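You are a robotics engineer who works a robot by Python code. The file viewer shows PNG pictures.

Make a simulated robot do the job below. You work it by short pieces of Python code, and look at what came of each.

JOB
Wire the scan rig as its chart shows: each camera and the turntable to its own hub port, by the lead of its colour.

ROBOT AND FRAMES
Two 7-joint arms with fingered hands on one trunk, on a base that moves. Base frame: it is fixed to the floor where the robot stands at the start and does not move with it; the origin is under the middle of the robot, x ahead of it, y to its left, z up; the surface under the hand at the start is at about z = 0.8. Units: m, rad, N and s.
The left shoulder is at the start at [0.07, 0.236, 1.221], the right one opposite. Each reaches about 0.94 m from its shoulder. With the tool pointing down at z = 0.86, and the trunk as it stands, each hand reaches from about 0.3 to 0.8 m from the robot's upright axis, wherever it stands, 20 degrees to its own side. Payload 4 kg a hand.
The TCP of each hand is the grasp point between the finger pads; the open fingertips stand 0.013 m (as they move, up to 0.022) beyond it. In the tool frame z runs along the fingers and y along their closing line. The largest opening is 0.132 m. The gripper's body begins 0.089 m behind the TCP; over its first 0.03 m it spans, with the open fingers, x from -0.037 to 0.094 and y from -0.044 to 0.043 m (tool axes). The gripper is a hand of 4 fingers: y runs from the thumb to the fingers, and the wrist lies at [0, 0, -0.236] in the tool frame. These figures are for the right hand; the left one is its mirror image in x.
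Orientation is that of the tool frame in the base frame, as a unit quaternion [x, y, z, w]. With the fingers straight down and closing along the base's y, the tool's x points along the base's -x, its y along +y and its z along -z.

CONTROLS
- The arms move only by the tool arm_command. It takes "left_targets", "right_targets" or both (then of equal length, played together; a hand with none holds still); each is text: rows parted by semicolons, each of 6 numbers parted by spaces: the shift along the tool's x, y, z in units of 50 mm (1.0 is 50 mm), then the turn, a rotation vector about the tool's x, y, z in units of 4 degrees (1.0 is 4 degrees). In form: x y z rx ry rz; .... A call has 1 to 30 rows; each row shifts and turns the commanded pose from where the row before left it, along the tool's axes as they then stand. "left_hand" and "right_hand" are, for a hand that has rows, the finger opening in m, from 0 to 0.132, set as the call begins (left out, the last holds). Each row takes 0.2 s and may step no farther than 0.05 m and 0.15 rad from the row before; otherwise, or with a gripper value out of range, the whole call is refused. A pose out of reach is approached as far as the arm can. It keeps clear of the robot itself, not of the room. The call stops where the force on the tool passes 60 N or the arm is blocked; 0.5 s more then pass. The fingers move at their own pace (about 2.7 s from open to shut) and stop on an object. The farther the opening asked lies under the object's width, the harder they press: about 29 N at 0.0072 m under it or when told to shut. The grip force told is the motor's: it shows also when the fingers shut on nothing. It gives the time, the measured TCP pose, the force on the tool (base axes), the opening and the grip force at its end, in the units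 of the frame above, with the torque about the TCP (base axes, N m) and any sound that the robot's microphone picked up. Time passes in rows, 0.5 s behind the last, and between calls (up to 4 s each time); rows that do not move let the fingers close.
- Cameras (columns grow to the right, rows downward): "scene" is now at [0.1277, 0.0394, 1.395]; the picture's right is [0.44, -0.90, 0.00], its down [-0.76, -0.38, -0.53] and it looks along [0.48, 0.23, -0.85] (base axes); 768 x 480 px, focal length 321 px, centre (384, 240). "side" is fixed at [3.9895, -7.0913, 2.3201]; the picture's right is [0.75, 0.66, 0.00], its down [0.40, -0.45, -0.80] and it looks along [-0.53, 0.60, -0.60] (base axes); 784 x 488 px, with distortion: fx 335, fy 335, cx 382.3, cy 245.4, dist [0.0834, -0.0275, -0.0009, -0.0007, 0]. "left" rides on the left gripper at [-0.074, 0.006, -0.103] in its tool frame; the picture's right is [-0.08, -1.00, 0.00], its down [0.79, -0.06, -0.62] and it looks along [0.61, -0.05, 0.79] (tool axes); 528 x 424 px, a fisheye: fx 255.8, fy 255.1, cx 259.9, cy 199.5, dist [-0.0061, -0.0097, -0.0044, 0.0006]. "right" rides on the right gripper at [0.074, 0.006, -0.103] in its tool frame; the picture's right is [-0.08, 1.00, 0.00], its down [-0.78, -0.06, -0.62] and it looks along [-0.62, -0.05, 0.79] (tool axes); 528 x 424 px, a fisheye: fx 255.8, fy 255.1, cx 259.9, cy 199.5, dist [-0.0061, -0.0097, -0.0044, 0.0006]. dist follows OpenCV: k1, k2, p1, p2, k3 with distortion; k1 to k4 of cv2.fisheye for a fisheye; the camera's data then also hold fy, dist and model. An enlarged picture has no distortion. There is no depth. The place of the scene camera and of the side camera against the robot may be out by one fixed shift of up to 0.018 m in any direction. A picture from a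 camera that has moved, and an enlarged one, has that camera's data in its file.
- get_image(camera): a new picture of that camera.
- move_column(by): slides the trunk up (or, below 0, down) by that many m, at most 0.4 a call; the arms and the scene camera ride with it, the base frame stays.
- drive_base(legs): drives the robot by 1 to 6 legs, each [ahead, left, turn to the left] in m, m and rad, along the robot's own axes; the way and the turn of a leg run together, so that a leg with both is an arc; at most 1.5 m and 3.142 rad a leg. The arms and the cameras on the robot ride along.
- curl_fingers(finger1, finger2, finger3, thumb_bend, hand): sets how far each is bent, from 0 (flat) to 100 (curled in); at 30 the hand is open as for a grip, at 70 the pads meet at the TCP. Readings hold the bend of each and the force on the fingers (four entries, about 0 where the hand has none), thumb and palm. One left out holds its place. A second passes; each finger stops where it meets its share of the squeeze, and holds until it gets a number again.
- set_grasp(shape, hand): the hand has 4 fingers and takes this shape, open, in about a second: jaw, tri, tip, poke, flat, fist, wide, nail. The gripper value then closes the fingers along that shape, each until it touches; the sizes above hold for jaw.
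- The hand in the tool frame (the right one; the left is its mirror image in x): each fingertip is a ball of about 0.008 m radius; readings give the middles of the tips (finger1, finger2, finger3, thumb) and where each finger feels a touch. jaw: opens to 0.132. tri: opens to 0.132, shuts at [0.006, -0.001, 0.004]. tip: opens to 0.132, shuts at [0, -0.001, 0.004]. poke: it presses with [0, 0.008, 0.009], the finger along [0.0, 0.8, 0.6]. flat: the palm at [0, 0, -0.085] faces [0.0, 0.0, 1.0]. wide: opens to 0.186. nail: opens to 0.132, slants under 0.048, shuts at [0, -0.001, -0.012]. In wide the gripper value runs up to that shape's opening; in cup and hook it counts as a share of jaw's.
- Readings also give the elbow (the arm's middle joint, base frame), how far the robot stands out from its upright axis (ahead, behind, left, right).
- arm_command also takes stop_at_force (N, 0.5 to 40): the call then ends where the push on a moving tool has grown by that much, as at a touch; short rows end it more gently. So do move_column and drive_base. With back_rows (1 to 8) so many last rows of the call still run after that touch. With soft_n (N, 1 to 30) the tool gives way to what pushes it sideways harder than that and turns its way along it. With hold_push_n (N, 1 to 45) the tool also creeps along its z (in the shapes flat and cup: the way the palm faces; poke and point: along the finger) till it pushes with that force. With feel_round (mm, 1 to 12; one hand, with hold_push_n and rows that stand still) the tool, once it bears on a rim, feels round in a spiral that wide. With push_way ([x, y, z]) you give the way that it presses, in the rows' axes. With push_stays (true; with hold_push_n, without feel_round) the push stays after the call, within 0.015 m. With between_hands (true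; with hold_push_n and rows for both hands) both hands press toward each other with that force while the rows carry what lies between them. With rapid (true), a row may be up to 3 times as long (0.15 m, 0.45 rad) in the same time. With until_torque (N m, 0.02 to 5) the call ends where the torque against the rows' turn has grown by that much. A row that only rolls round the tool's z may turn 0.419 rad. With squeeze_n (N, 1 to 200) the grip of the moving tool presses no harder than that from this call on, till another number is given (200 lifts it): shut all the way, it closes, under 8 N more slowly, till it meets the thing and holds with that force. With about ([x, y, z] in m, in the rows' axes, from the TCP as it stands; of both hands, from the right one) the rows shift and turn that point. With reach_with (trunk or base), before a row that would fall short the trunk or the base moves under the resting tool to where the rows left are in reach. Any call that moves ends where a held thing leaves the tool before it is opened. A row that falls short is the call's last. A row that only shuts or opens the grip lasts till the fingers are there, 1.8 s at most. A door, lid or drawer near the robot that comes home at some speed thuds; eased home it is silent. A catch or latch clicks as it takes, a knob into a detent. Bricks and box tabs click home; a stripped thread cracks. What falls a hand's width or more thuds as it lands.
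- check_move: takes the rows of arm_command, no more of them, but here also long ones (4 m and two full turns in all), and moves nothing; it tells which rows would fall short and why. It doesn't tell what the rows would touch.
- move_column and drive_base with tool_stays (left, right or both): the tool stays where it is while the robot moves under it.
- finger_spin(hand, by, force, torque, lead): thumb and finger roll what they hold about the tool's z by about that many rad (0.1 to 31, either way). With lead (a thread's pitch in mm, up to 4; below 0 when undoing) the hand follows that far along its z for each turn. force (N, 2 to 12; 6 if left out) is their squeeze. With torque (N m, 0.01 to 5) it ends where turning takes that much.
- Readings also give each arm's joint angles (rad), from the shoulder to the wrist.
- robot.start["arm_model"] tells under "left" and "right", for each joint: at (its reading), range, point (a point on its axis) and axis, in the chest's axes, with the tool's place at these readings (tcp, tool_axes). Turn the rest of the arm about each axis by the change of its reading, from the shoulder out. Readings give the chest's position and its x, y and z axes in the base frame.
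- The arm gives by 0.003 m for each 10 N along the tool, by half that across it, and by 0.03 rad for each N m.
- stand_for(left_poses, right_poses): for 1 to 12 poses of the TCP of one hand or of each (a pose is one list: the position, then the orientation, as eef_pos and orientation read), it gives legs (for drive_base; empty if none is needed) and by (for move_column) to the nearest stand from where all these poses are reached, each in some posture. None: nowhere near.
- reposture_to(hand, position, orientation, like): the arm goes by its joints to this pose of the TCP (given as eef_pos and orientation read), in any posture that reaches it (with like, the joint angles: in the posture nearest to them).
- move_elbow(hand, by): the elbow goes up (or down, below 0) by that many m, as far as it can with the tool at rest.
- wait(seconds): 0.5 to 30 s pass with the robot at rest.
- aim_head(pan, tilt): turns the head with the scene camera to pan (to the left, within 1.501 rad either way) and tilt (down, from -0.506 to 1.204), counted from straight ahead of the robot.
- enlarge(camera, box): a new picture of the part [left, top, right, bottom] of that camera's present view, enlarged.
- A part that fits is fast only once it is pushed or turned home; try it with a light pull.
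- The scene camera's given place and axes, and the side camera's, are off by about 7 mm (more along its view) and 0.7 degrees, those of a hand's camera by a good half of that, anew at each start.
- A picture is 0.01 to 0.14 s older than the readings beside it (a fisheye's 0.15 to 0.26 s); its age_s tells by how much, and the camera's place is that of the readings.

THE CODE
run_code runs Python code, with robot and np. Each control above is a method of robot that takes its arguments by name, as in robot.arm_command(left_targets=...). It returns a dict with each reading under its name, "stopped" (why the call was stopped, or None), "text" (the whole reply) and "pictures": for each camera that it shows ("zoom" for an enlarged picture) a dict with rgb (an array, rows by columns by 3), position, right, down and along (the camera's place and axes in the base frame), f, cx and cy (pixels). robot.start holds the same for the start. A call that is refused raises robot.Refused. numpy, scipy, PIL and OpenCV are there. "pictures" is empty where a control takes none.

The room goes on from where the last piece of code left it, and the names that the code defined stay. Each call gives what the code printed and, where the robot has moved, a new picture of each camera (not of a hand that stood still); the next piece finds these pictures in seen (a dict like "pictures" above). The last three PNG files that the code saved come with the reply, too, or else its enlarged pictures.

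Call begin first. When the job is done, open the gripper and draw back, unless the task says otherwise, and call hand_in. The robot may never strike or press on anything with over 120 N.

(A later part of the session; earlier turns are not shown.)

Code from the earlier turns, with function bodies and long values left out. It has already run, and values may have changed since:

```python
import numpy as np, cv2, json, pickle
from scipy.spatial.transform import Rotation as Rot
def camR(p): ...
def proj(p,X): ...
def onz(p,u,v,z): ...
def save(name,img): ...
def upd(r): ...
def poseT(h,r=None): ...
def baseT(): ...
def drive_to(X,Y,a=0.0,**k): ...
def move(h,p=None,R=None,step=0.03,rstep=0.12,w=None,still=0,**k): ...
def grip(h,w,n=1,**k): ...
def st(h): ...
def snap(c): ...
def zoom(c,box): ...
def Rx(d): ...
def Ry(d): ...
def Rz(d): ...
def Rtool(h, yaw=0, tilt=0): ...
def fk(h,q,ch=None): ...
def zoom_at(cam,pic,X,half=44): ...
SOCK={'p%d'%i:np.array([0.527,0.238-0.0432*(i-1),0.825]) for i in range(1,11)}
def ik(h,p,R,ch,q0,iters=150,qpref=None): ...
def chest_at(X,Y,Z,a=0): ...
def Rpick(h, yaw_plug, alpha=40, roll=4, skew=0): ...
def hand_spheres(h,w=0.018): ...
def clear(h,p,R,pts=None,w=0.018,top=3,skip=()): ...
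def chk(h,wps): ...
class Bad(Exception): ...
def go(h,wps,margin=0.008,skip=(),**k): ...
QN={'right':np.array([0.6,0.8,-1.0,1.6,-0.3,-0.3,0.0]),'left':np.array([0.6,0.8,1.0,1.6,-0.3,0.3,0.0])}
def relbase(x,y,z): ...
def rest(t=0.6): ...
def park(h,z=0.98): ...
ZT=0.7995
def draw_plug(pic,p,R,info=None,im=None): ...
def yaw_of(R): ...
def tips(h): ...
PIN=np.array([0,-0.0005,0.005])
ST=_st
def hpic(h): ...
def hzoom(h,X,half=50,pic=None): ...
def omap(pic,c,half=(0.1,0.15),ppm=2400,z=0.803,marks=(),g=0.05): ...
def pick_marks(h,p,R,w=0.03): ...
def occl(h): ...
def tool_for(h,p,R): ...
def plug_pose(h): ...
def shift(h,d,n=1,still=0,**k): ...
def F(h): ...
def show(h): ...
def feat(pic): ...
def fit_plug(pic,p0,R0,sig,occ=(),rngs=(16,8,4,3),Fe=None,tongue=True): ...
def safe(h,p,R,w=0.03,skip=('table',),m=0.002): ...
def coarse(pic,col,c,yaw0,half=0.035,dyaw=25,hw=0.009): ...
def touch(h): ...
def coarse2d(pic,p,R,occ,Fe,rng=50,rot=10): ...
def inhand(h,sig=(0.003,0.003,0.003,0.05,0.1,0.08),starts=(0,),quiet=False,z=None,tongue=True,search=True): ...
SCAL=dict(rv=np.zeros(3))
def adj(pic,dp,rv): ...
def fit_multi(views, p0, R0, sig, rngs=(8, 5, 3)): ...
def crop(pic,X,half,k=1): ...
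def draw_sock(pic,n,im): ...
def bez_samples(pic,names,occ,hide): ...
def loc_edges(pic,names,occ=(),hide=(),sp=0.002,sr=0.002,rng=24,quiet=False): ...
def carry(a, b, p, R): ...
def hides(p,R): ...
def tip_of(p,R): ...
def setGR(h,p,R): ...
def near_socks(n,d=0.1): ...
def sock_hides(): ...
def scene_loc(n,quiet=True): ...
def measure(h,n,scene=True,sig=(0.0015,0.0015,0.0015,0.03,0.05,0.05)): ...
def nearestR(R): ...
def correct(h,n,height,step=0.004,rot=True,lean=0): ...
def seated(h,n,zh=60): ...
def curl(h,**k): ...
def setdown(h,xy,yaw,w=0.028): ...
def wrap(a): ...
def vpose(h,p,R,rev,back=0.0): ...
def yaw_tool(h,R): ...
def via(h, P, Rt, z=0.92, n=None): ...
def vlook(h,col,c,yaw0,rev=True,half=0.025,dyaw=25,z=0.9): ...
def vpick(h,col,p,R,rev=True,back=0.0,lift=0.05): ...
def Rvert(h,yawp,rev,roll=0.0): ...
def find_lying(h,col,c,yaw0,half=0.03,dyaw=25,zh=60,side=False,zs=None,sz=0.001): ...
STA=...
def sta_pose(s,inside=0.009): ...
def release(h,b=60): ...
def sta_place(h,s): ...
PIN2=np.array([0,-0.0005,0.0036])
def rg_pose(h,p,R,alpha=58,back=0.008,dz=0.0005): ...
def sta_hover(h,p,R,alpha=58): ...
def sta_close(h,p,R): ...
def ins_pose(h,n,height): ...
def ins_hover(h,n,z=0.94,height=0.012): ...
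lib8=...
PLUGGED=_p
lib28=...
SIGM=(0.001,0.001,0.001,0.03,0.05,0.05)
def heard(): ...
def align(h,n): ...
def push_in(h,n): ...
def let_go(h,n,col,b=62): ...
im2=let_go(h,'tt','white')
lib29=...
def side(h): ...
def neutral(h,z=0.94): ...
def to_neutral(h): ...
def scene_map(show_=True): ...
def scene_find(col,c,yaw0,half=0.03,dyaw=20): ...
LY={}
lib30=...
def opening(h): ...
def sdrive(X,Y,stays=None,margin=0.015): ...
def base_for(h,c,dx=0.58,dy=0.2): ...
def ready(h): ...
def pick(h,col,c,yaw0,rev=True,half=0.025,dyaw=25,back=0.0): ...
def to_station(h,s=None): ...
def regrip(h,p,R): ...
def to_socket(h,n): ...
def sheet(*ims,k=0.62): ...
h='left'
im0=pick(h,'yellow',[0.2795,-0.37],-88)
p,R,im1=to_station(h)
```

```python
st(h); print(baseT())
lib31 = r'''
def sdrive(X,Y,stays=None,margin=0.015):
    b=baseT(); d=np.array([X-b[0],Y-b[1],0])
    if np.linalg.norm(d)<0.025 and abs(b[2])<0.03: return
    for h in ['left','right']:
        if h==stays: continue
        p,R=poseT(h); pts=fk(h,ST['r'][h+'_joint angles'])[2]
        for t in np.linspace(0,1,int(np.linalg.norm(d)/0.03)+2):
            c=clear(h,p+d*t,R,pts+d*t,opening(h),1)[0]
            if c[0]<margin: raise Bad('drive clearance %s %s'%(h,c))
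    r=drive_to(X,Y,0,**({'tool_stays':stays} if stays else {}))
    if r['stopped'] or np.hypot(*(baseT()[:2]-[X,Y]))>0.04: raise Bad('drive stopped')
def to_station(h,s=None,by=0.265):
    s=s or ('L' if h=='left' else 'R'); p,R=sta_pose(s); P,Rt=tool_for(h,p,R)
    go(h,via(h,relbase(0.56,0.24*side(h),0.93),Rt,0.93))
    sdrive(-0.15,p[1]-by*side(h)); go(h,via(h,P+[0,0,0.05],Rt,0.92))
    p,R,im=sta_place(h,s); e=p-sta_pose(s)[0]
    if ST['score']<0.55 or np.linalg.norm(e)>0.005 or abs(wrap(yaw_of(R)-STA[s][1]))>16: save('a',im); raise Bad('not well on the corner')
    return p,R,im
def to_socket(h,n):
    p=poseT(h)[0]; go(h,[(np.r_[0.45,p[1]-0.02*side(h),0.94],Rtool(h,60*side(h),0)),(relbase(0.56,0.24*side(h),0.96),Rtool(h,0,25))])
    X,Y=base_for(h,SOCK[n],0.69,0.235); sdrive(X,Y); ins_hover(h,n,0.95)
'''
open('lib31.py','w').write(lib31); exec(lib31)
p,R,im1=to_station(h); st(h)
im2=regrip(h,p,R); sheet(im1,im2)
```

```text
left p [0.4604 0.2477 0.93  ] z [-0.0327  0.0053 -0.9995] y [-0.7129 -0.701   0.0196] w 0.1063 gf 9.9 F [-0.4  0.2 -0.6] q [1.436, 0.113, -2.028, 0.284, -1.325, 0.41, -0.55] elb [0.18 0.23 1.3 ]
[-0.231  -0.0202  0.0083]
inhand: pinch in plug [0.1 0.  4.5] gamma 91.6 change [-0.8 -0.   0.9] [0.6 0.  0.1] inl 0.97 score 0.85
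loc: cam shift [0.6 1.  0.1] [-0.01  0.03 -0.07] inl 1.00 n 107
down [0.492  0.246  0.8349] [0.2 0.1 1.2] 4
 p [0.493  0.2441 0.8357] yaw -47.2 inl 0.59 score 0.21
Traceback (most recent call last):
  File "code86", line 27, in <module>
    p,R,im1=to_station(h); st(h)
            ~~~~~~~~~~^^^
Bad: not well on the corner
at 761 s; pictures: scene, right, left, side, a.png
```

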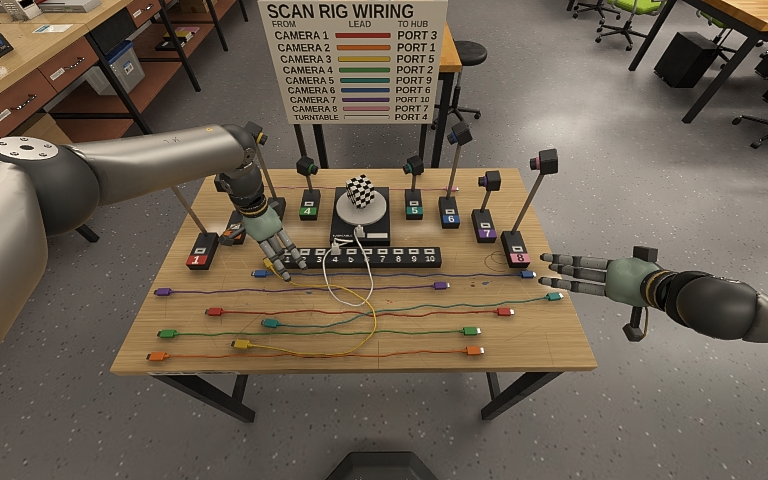

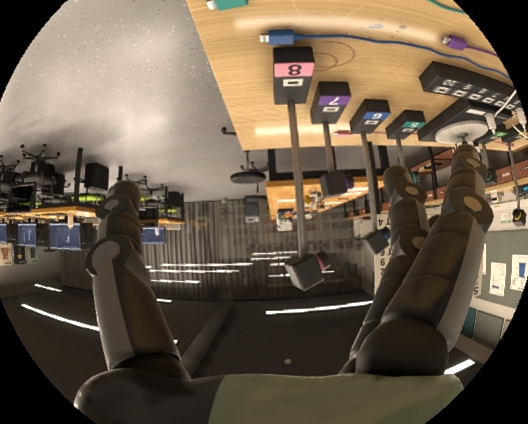

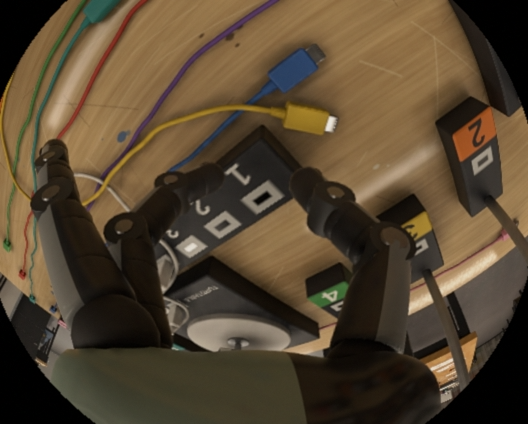

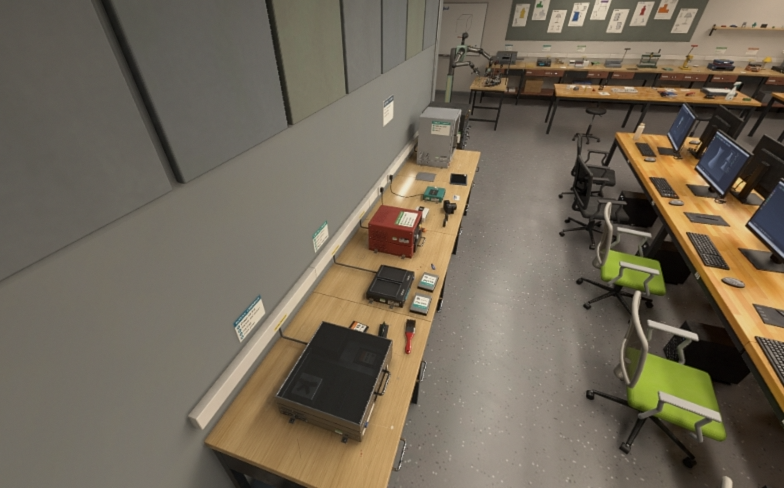

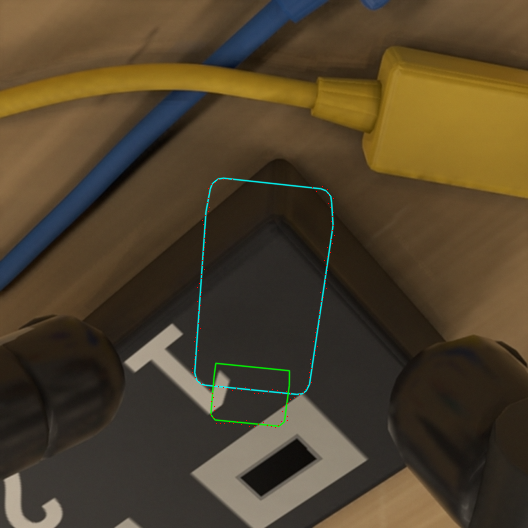

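```python
shift(h,[0,0,0.05],3)
lib32 = r'''
def other(h): return 'right' if h=='left' else 'left'
def hands_gap(hA,pA,RA,wA,hB,pB,RB,wB,top=3):
    NA,PA,rA=hand_spheres(hA,wA); NB,PB,rB=hand_spheres(hB,wB); PA=PA@RA.T+pA; PB=PB@RB.T+pB
    D=np.linalg.norm(PA[:,None]-PB[None],axis=2)-rA[:,None]-rB[None]; out={}
    for i,j in zip(*np.unravel_index(np.argsort(D,axis=None)[:600],D.shape)): out.setdefault((NA[i],NB[j]),round(float(D[i,j]),4))
    return list(out.items())[:top]
def take_pose(hB,p,R,gamma=25,back=0.0085,dz=0.0):
    Rt=R@Rpick(hB,0,90-gamma,1.0,-1.0); return p+R@[-back,0,dz]-Rt@PIN2,Rt
'''
open('lib32.py','w').write(lib32); exec(lib32)
RA=Rpick('right',0,0,0); pA=np.array([0.0095,0,0.0042])-RA@PIN
for g in [22,25,28,30]:
    pB,RB=take_pose('left',np.zeros(3),np.eye(3),g); print(g,hands_gap('right',pA,RA,0.016,'left',pB,RB,0.016,5))
for X in [0.52,0.58]:
  for yawp in [-90,-70,-55]:
    for pitch in [0,20]:
      for y0 in [-0.08,0.0]:
        R=Rz(yawp)@Ry(pitch); p=np.array([X,y0,0.95]); pB,RB=take_pose('left',p,R)
        qa,ea,ma,_=ik('right',p+R@pA,R@RA,chest_at(0,0,1.36),QN['right']+[0.6,0,-0.8,0,-0.6,0,-0.5]); qb,eb,mb,_=ik('left',pB,RB,chest_at(0,0,1.36),QN['left']+[0,0,0,0,0,0.5,1.5])
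        print(X,yawp,pitch,y0,'A %.2f%s'%(ma,'!' if ea>0.002 else ''),qa.round(1),'B %.2f%s'%(mb,'!' if eb>0.002 else ''),qb.round(1))
```

```text
22 [(('thumb', 'finger'), 0.0013), (('finger', 'thumb'), 0.0025), (('thumb', 'thumb'), 0.0211), (('finger', 'finger'), 0.0211), (('palm', 'cam'), 0.0239)]
25 [(('thumb', 'finger'), 0.0013), (('finger', 'thumb'), 0.0025), (('palm', 'cam'), 0.0175), (('thumb', 'thumb'), 0.0211), (('finger', 'finger'), 0.0211)]
28 [(('thumb', 'finger'), 0.0014), (('finger', 'thumb'), 0.0025), (('palm', 'cam'), 0.0111), (('thumb', 'thumb'), 0.0211), (('finger', 'finger'), 0.0212)]
30 [(('thumb', 'finger'), 0.0014), (('finger', 'thumb'), 0.0025), (('palm', 'cam'), 0.0068), (('thumb', 'thumb'), 0.0211), (('finger', 'finger'), 0.0212)]
0.52 -90 0 -0.08 A 0.81 [ 1.7  0.3 -2.1  1.6 -1.1  0.1 -0.3] B 0.70 [ 0.7  0.5 -1.1  1.4 -0.8  0.3  2.1]
0.52 -90 0 0.0 A 0.79 [ 1.7  0.1 -2.   1.5 -1.2  0.1 -0.2] B 0.69 [ 0.8  0.7 -1.1  1.5 -0.8  0.4  2.1]
0.52 -90 20 -0.08 A 0.70 [ 1.5  0.6 -1.8  1.7 -1.   0.1 -0.5] B 0.78 [ 1.   0.5 -1.2  1.5 -1.   0.   2.4]
0.52 -90 20 0.0 A 0.70 [ 1.5  0.4 -1.8  1.6 -1.   0.  -0.4] B 0.77 [ 1.   0.7 -1.3  1.6 -0.9  0.1  2.3]
0.52 -70 0 -0.08 A 0.81 [ 1.7  0.3 -2.1  1.6 -1.1  0.1 -0.6] B 0.69 [ 0.3  0.4 -0.7  1.7 -0.8 -0.2  2.1]
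0.52 -70 0 0.0 A 0.79 [ 1.7  0.1 -2.   1.5 -1.2  0.1 -0.6] B 0.71 [ 0.3  0.6 -0.6  1.8 -0.8 -0.   2.1]
0.52 -70 20 -0.08 A 0.74 [ 1.6  0.5 -1.9  1.6 -1.   0.3 -0.9] B 0.83 [ 0.7  0.5 -0.9  1.7 -1.  -0.4  2.5]
0.52 -70 20 0.0 A 0.73 [ 1.5  0.4 -1.9  1.5 -1.   0.2 -0.8] B 0.83 [ 0.7  0.7 -0.9  1.8 -0.9 -0.3  2.5]
0.52 -55 0 -0.08 A 0.81 [ 1.7  0.3 -2.1  1.6 -1.1  0.1 -0.9] B 0.66 [ 0.1  0.3 -0.6  1.9 -0.6 -0.4  2. ]
0.52 -55 0 0.0 A 0.79 [ 1.7  0.1 -2.   1.5 -1.2  0.1 -0.8] B 0.68 [ 0.   0.5 -0.4  1.9 -0.7 -0.3  2. ]
0.52 -55 20 -0.08 A 0.77 [ 1.6  0.5 -2.   1.5 -1.   0.4 -1.1] B 0.82 [ 0.4  0.3 -0.6  1.9 -1.  -0.8  2.5]
0.52 -55 20 0.0 A 0.76 [ 1.6  0.3 -1.9  1.4 -1.   0.4 -1. ] B 0.85 [ 0.4  0.5 -0.6  1.9 -1.  -0.6  2.5]
0.58 -90 0 -0.08 A 0.80 [ 1.7  0.2 -2.1  1.4 -1.1  0.2 -0.4] B 0.68 [ 0.9  0.4 -1.1  1.1 -0.9  0.4  2. ]
0.58 -90 0 0.0 A 0.82 [ 1.6  0.  -2.   1.2 -1.2  0.2 -0.4] B 0.67 [ 0.9  0.6 -1.2  1.2 -0.9  0.6  2. ]
0.58 -90 20 -0.08 A 0.71 [ 1.5  0.5 -1.8  1.4 -1.   0.2 -0.6] B 0.75 [ 1.1  0.4 -1.3  1.3 -1.   0.1  2.3]
0.58 -90 20 0.0 A 0.71 [ 1.5  0.4 -1.8  1.4 -1.   0.2 -0.5] B 0.74 [ 1.1  0.6 -1.4  1.3 -1.   0.3  2.2]
0.58 -70 0 -0.08 A 0.80 [ 1.7  0.2 -2.1  1.3 -1.1  0.2 -0.8] B 0.69 [ 0.5  0.4 -0.7  1.5 -0.8 -0.1  2.1]
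0.58 -70 0 0.0 A 0.83 [ 1.6  0.  -2.   1.2 -1.2  0.2 -0.8] B 0.70 [ 0.5  0.6 -0.7  1.5 -0.8  0.1  2.1]
0.58 -70 20 -0.08 A 0.75 [ 1.6  0.4 -1.9  1.3 -1.   0.4 -1. ] B 0.81 [ 0.8  0.4 -0.9  1.5 -1.  -0.3  2.4]
0.58 -70 20 0.0 A 0.74 [ 1.5  0.2 -1.9  1.2 -1.   0.4 -0.9] B 0.81 [ 0.8  0.6 -1.   1.6 -1.  -0.2  2.4]
0.58 -55 0 -0.08 A 0.80 [ 1.7  0.2 -2.1  1.3 -1.1  0.2 -1.1] B 0.67 [ 0.3  0.3 -0.6  1.7 -0.6 -0.4  2. ]
0.58 -55 0 0.0 A 0.84 [ 1.6  0.  -2.   1.1 -1.2  0.2 -1. ] B 0.68 [ 0.2  0.4 -0.4  1.7 -0.7 -0.3  2. ]
0.58 -55 20 -0.08 A 0.79 [ 1.6  0.3 -2.   1.1 -1.1  0.5 -1.3] B 0.80 [ 0.5  0.3 -0.6  1.7 -1.  -0.7  2.4]
0.58 -55 20 0.0 A 0.78 [ 1.6  0.1 -2.   1.  -1.1  0.6 -1.2] B 0.83 [ 0.5  0.5 -0.6  1.7 -1.  -0.6  2.5]
at 762 s; pictures: scene, left, side
```

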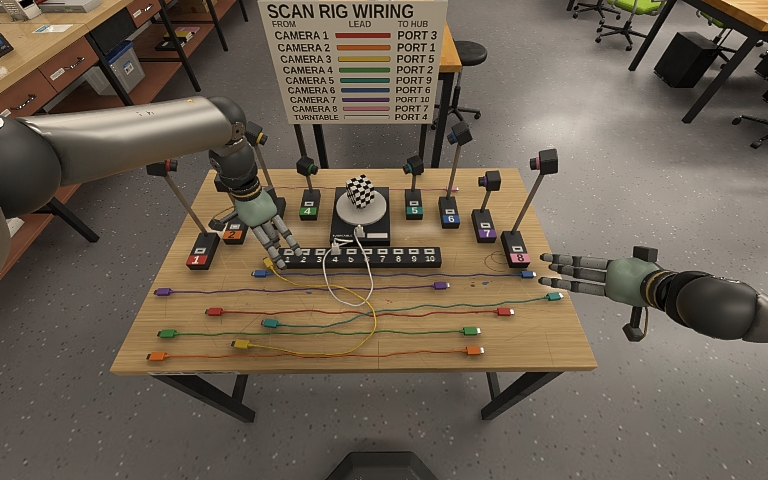

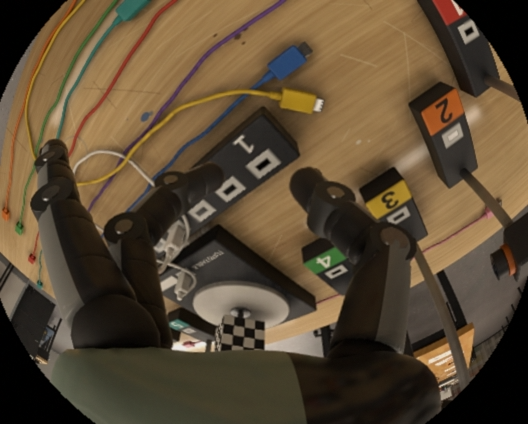

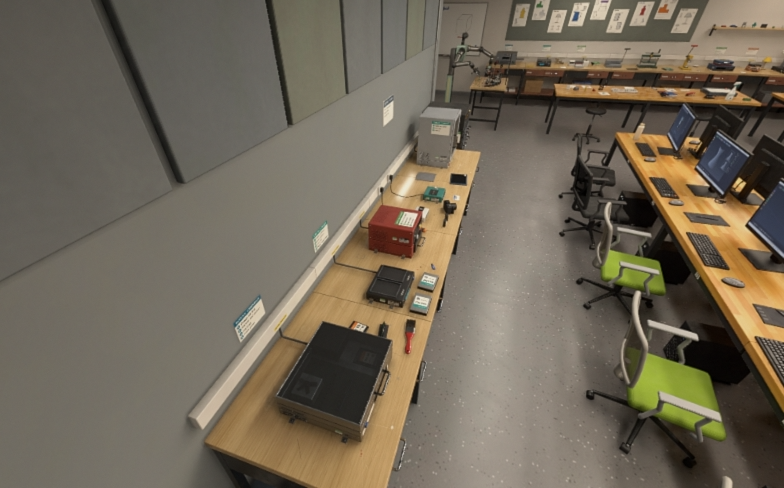

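```python
pic=hpic(h); c=onz(pic,297,100,0.808); print(c)
p,R,im=vlook(h,'yellow',c,35,True,0.02,30); st(h)
for rev in [True,False]:
  for back in [0,-0.006]:
    P,Rt=vpose(h,p,R,rev,back); print(rev,back,clear(h,P,Rt,w=0.026,skip=('table',),top=2))
P,Rt=vpose(h,p,R,True,-0.006)
save('a',np.hstack([im[:480],omap(hpic(h),p,(0.06,0.06),4000,0.81,pick_marks(h,P,Rt,0.026),0.02)]))
```

```text
[0.5005 0.2772 0.808 ]
yellow p [0.5024 0.2784 0.8043] yaw 38.0 inl 1.00 score 0.91
left p [0.5    0.2749 0.8568] z [-0.0026  0.0058 -1.    ] y [ 0.5735 -0.8192 -0.0062] w 0.0272 gf 0.0 F [0.1 0.2 0. ] q [1.312, 0.452, -1.742, 0.789, -1.206, 0.03, 0.979] elb [0.24 0.34 1.27]
True 0 [(-0.0109, 'hub', 'finger'), (0.061, 'ttbase', 'spare')]
True -0.006 [(-0.0074, 'hub', 'finger'), (0.0594, 'stand3', 'spare')]
False 0 [(-0.005, 'hub', 'thumb'), (0.0586, 'head2', 'cam')]
False -0.006 [(-0.0018, 'hub', 'thumb'), (0.0535, 'head2', 'cam')]
at 767 s; pictures: scene, left, side, a.png
```

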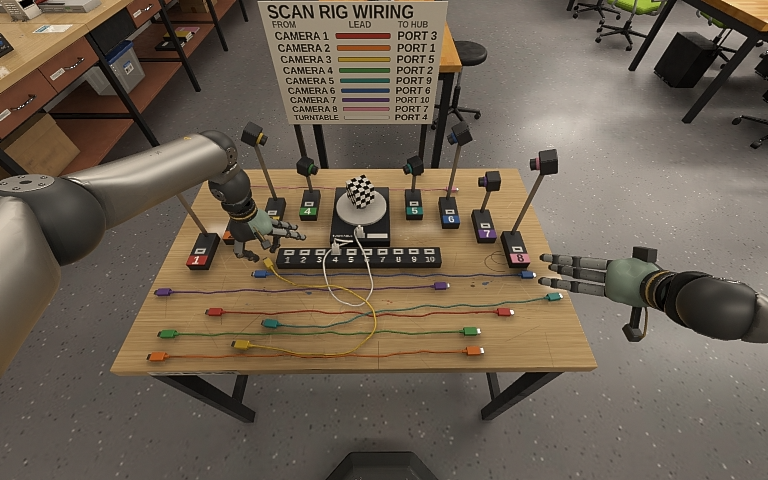

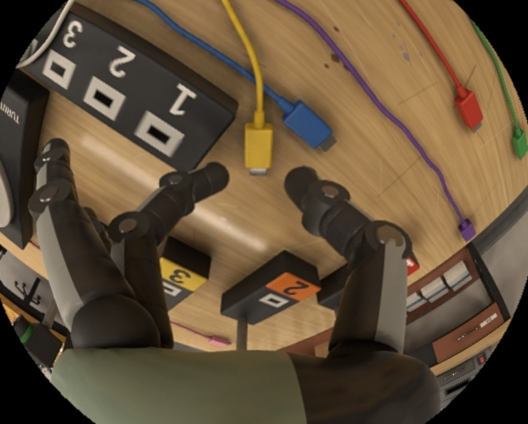

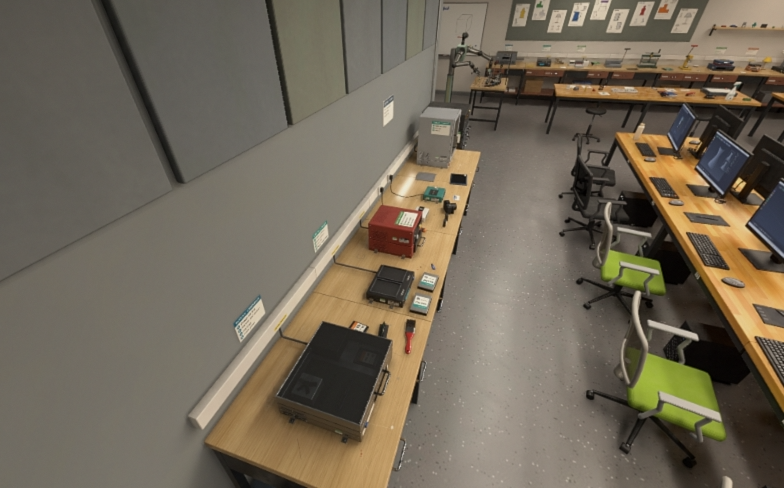

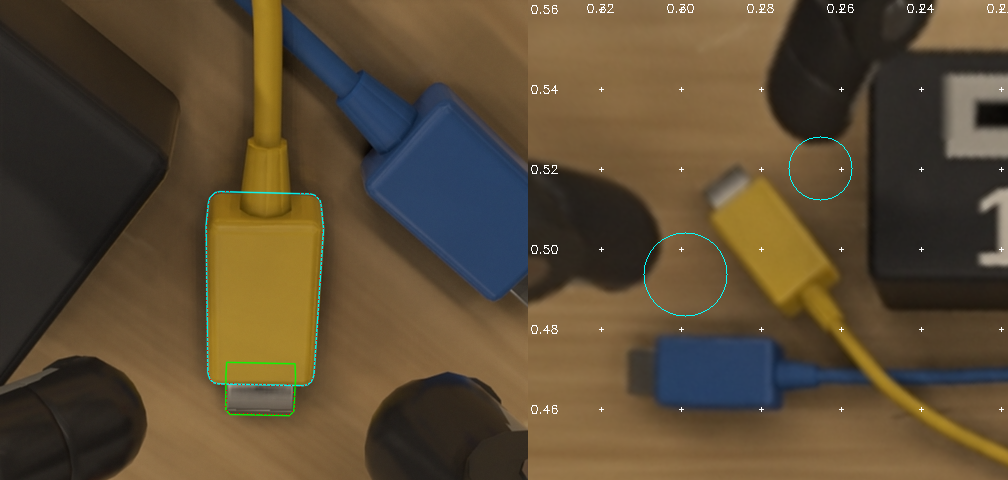

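```python
lib8=lib8.replace("([0.487,-0.183,0.8],[0.538,0.247,0.832])","([0.4855,-0.186,0.8],[0.538,0.2515,0.830])").replace("[.008,.010,.012,.014],'thumb'","[.0095,.011,.012,.014],'thumb'").replace("s[1]+0.023,0.832]","s[1]+0.023,0.830]").replace("0.117,0.832]","0.117,0.830]")
open('lib8.py','w').write(lib8); _p=PLUGGED; exec(lib8); PLUGGED=_p
lib33 = r'''
def rest_pose(h): return relbase(0.50,0.34*side(h),0.98),Rtool(h,0,35)
def stow(h):
    P,Rt=rest_pose(h)
    if np.linalg.norm(poseT(h)[0]-P)>0.03: go(h,via(h,P,Rt,0.95))
def ready(h):
    stow(other(h)); P,Rt=neutral(h)
    if np.linalg.norm(poseT(h)[0]-P)>0.02: go(h,via(h,P,Rt,0.94))
def layout(B,z=0.91):
    s=side(B); return relbase(0.55,-0.03*s,z),Rz(-80*s)@Ry(10)
def arms_gap(hB,pB,RB):
    A=other(hB); return hands_gap(A,*poseT(A),opening(A),hB,pB,RB,opening(hB),2)
def see_other(B,p,R,sig):
    A=other(B); z=hzoom(B,p+R[:,0]*0.003,55); oc=occl(B)+occl(A); Fe=feat(z); best=None
    for k in range(2):
        p1,R1=coarse2d(z,p,R,oc,Fe,36,4) if k==0 else (p,R)
        c=fit_plug(z,p1,R1,sig,oc,Fe=Fe,rngs=(10,6,4,3))
        if best is None or c[2]['score']>best[2]['score']: best=c
        if best[2]['score']>0.75: break
    p1,R1,info=best; ST['score']=info['score']
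    print('seen: off',((p1-p)@R*1000).round(1),np.degrees(Rot.from_matrix(R.T@R1).as_rotvec()).round(1),'score %.2f'%info['score'])
    return p1,R1,draw_plug(z,p1,R1,info)
def present(B,Y,X=-0.22,z=0.91):
    A=other(B); s=side(B); p,R=layout(B,z); P,Rt=tool_for(A,p,R)
    go(A,via(A,relbase(0.53,-0.10*s,0.94),Rt,0.93)); sdrive(X,Y+0.03*s)
    p,R=layout(B,z); go(A,[tool_for(A,p,R)]); rest(); inhand(A,search=False,sig=(0.001,0.001,0.001,0.03,0.06,0.04))
    p,R=plug_pose(A); P,Rt=take_pose(B,p,R,back=0.0095)
    if ST['r'][B+'_shape']!='tip': upd(robot.set_grasp(shape='tip',hand=B))
    W=[(relbase(0.50,0.24*s,0.97),Rtool(B,50*s,0)),(P-Rt[:,2]*0.12,Rt),(P-Rt[:,2]*0.045,Rt)]
    go(B,W,w=0.031); rest()
    return see_other(B,*plug_pose(A),(0.002,0.002,0.002,0.025,0.025,0.03))
'''
open('lib33.py','w').write(lib33); exec(lib33)
im0=pick('right','yellow',[0.2815,0.333],88,rev=False,back=-0.0095); st('right')
p,R,im1=present('left',0.08); st('left'); st('right')
P,Rt=take_pose('left',p,R,back=0.0095); print(chk('left',[(P,Rt)])['text'].split('\n')[0],arms_gap('left',P,Rt))
sheet(im0,im1,k=0.8)
```

```text
yellow p [0.2812 0.2929 0.8047] yaw 83.6 inl 0.95 score 0.85
yellow p [0.2808 0.2921 0.8047] yaw 83.7 inl 0.97 score 0.83
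touch at [0.0293 0.0116 0.0297 0.013 ] ff [0.0, 0.0, 0.1, 0.0, 0.0, 0.0] F [-0.3 -0.9  3.3] []
inhand: pinch in plug [9.  0.3 8.1] gamma 89.6 change [ 0.9 -0.4 -0.8] [ 0.3  0.3 -0.9] inl 0.96 score 0.86
inhand: pinch in plug [10.6  0.8  9.5] gamma 94.5 change [-0.7  0.2 -2.3] [ 1.  -4.9 -2.8] inl 0.65 score 0.53
ff [0.1, 4.7, 0.1, 0.0, 5.0, 0.0] bend [2.0, 67.0, 4.0, 65.0]
Traceback (most recent call last):
  File "code89", line 37, in <module>
    im0=pick('right','yellow',[0.2815,0.333],88,rev=False,back=-0.0095); st('right')
Bad: not held
at 791 s; pictures: scene, right, left, side, a.png
```

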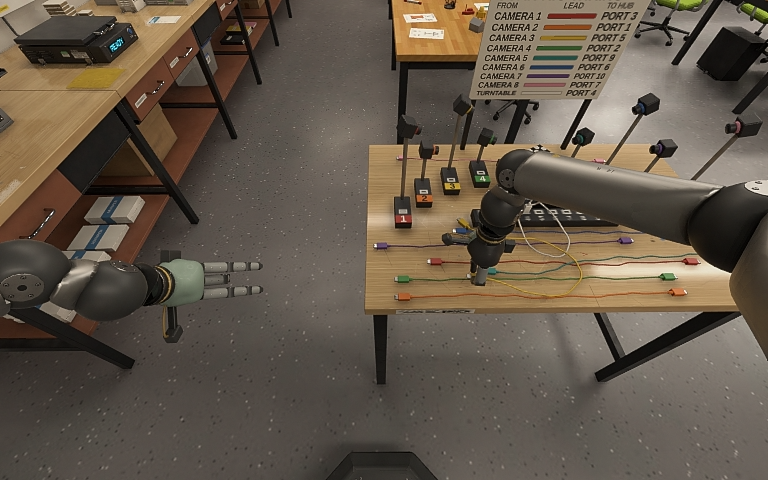

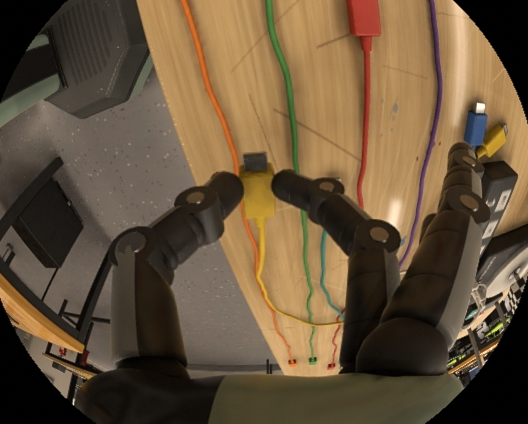

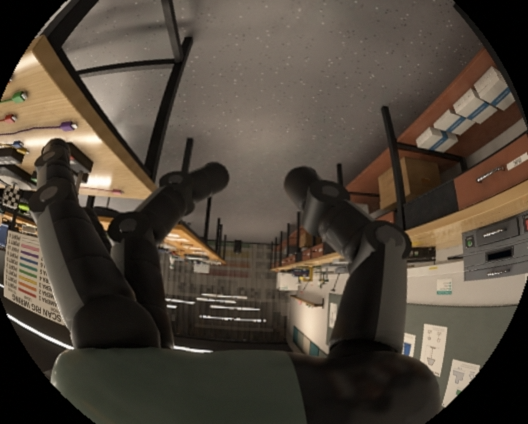

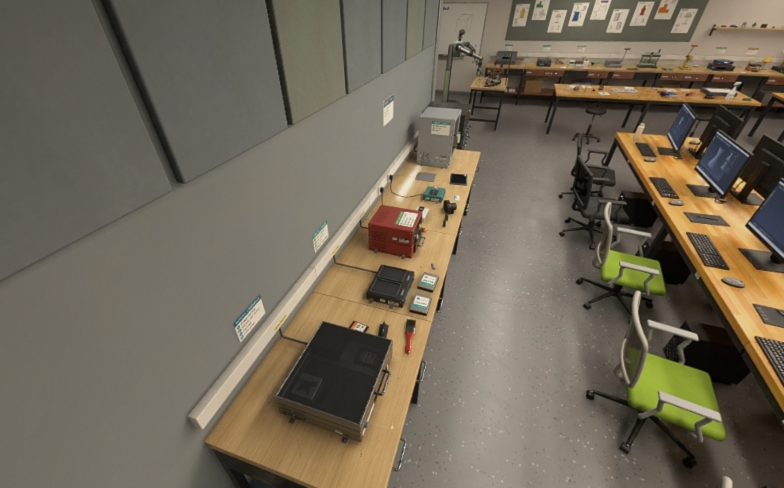

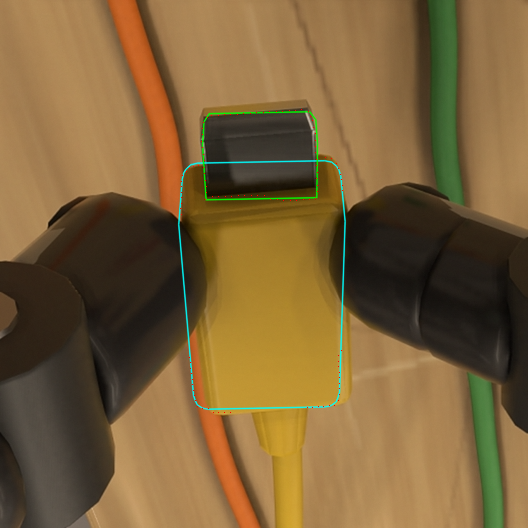

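```python
h='right'
shift(h,[0,0,-0.044],6,2)
for i in range(12):
    shift(h,[0,0,-0.0008],1,3)
    if F(h)[2]>1.5: break
print(i,F(h),tips(h)[:,2]-ZT)
release(h,61); shift(h,[0,0,0.012],2,2); upd(robot.set_grasp(shape='tip',hand=h)); grip(h,0.026,8)
p,R,im=find_lying(h,'yellow',[0.281,0.292],84,0.015)
P,Rt=vpose(h,p,R,False,-0.0095); move(h,P+[0,0,0.006],Rt,step=0.005,still=2)
for i in range(12):
    shift(h,[0,0,-0.0008],1,4); ff=ST['r'][h+'_finger forces']; print((tips(h)[[1,3],2]-ZT).round(4),F(h).round(1),ff)
    if max(ff)>2.5 or F(h)[2]>6: break
save('a',hzoom(h,p,70)['rgb'])
```

```text
> stopped in row 3 (right hand): the held thing left the tool
11 [-0.3038 -0.1539 -0.05  ] [0.0629 0.0481 0.0631 0.0481]
yellow p [0.277  0.3011 0.8061] yaw 79.5 inl 0.95 score 0.82
[0.0129 0.0158] [-0.3  0.2  0.2] [0.0, 0.0, 0.0, 0.1, 0.1, 0.0]
[0.0113 0.0142] [0.1 0.2 0.1] [0.0, 0.0, 0.0, 0.0, 0.0, 0.0]
[0.0118 0.0147] [ 0.2 -0.2  0.1] [0.1, 0.0, 0.0, 0.0, 0.0, 0.0]
[0.0116 0.0145] [0.  0.1 0.1] [0.0, 0.0, 0.0, 0.1, 0.0, 0.0]
[0.0111 0.014 ] [ 0.  -0.4  0.2] [0.0, 0.0, 0.0, 0.0, 0.0, 0.1]
[0.0098 0.0113] [0.4 0.3 1.4] [0.0, 0.0, 0.1, 0.0, 0.1, 0.1]
[0.0095 0.012 ] [ 0.6 -0.2  2.8] [0.0, 0.3, 0.0, 0.0, 0.0, 0.0]
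[0.0094 0.0109] [0.5 0.3 4.3] [0.1, 1.7, 0.0, 0.0, 0.5, 0.0]
[0.0096 0.0111] [0.5 0.  4.6] [0.1, 0.7, 0.1, 0.0, 0.6, 0.1]
[0.0096 0.0111] [ 0.7 -0.2  6.5] [0.1, 3.2, 0.1, 0.0, 0.3, 0.0]
at 824 s; pictures: scene, right, side, a.png
```

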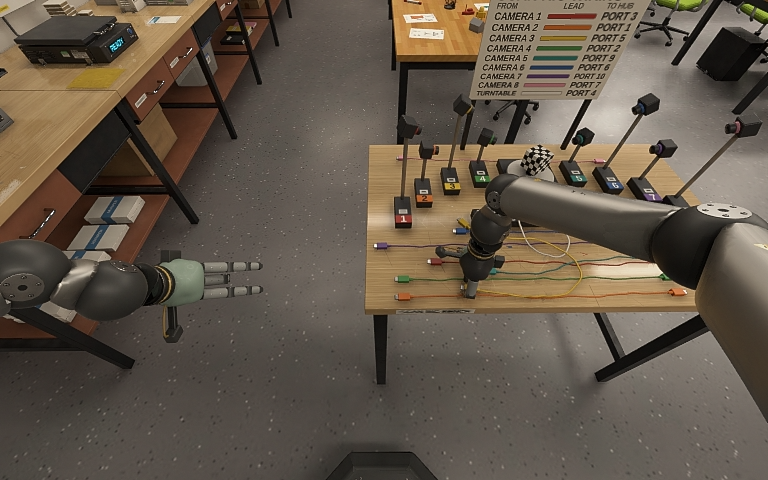

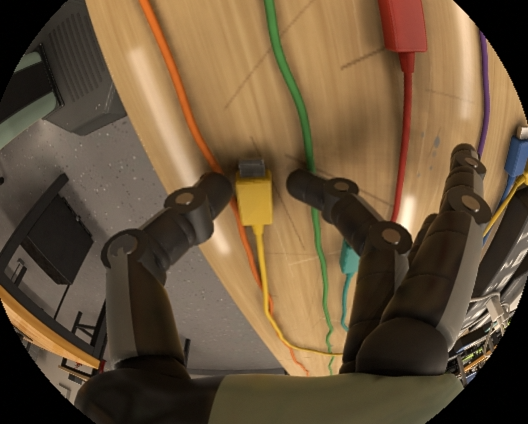

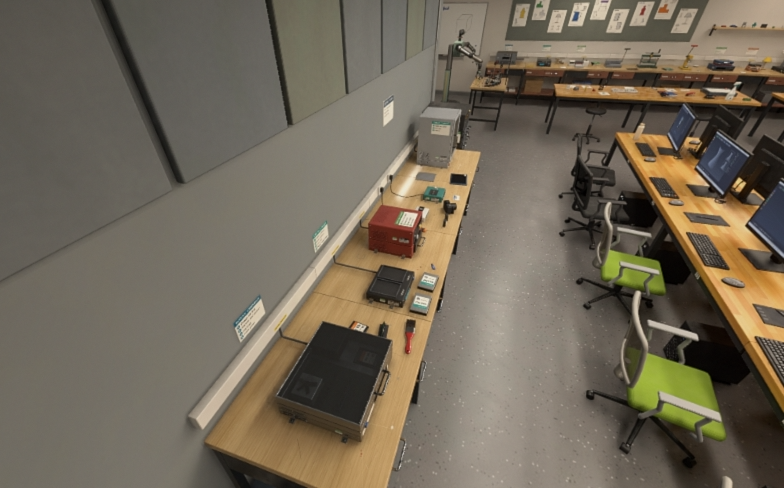

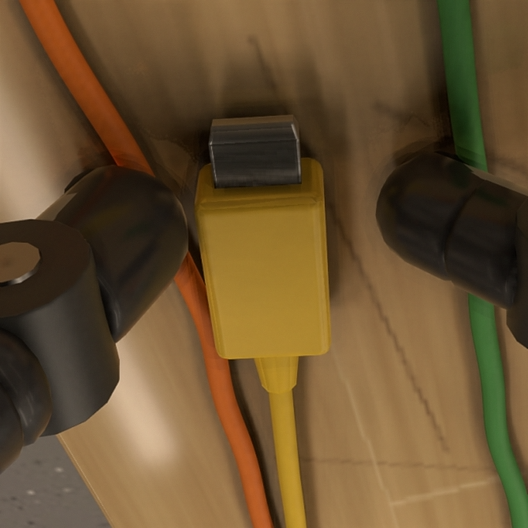

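```python
import os
import re,ast
def latest_defs():
    D={}
    files=['lib.py']+['lib%d.py'%i for i in range(2,80) if os.path.exists('lib%d.py'%i)]
    for fn in files:
        src=open(fn).read()
        try: tree=ast.parse(src)
        except Exception as e:
            print(fn,'parse',e); continue
        for n in tree.body:
            if isinstance(n,(ast.FunctionDef,ast.ClassDef)):
                D[n.name]=(fn,ast.get_source_segment(src,n))
            else:
                D['%s:%d'%(fn,n.lineno)]=(fn,ast.get_source_segment(src,n))
    return D
D=latest_defs()
print(len(D), sum(len(v[1]) for v in D.values()))
print([k for k in D if ':' not in k])
txt='\n'.join(v[1] for k,v in D.items())
open('all_latest.txt','w').write(txt)
print(len(txt.splitlines()))
```

```text
187 48834
['unit', 'camR', 'ray_cam', 'ray', 'proj_cam', 'proj', 'onz', 'tri', 'save', 'upd', 'pose', 'poseT', 'baseT', 'drive_to', 'rows_between', 'txt', 'path_rows', 'run_rows', 'move', 'movep', 'grip', 'st', 'picT', 'snap', 'zoom', 'Rx', 'Ry', 'Rz', 'Rtool', 'rodr', 'chestT', 'fk', 'ortho', 'samp', 'refine_quad', 'find_bezel', 'zoom_at', 'bez_pts', 'ba', 'fix', 'rbox', 'hull_sd', 'ik', 'chest_at', 'Rpick', 'boxd', 'obstacles', 'chain', 'hand_spheres', 'clear', 'chk', 'path_clear', 'Bad', 'go', 'blank', 'repost', 'relbase', 'parkpose', 'trunk_to', 'chroma', 'plugness', 'coarse', 'hullpts', 'edge_samples', 'fit_plug', 'draw_plug', 'hpic', 'hzoom', 'yaw_of', 'find_lying', 'tips', 'at_tool', 'omap', 'pick_marks', 'occl', 'inhand', 'tool_for', 'plug_pose', 'shift', 'F', 'show', 'setdown', 'feat', 'contour', 'visible', 'samples2', 'safe', 'pick_pose', 'touch', 'descend', 'coarse2d', 'adj', 'loc', 'fit_multi', 'crop', 'draw_sock', 'bez_samples', 'loc_edges', 'carry', 'hides', 'tip_of', 'setGR', 'near_socks',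 'sock_hides', 'scene_loc', 'measure', 'nearestR', 'correct', 'seated', 'curl', 'wrap', 'Rvert', 'vpose', 'yaw_tool', 'via', 'vlook', 'vpick', 'sta_pose', 'release', 'sta_place', 'rg_pose', 'sta_hover', 'sta_close', 'ins_pose', 'ins_hover', 'heard', 'align', 'push_in', 'let_go', 'side', 'neutral', 'to_neutral', 'scene_map', 'scene_find', 'opening', 'sdrive', 'base_for', 'ready', 'pick', 'to_station', 'regrip', 'to_socket', 'sheet', 'other', 'hands_gap', 'take_pose', 'rest_pose', 'stow', 'layout', 'arms_gap', 'see_other', 'present']
798
at 824 s; pictures: none, as the robot has not moved
```

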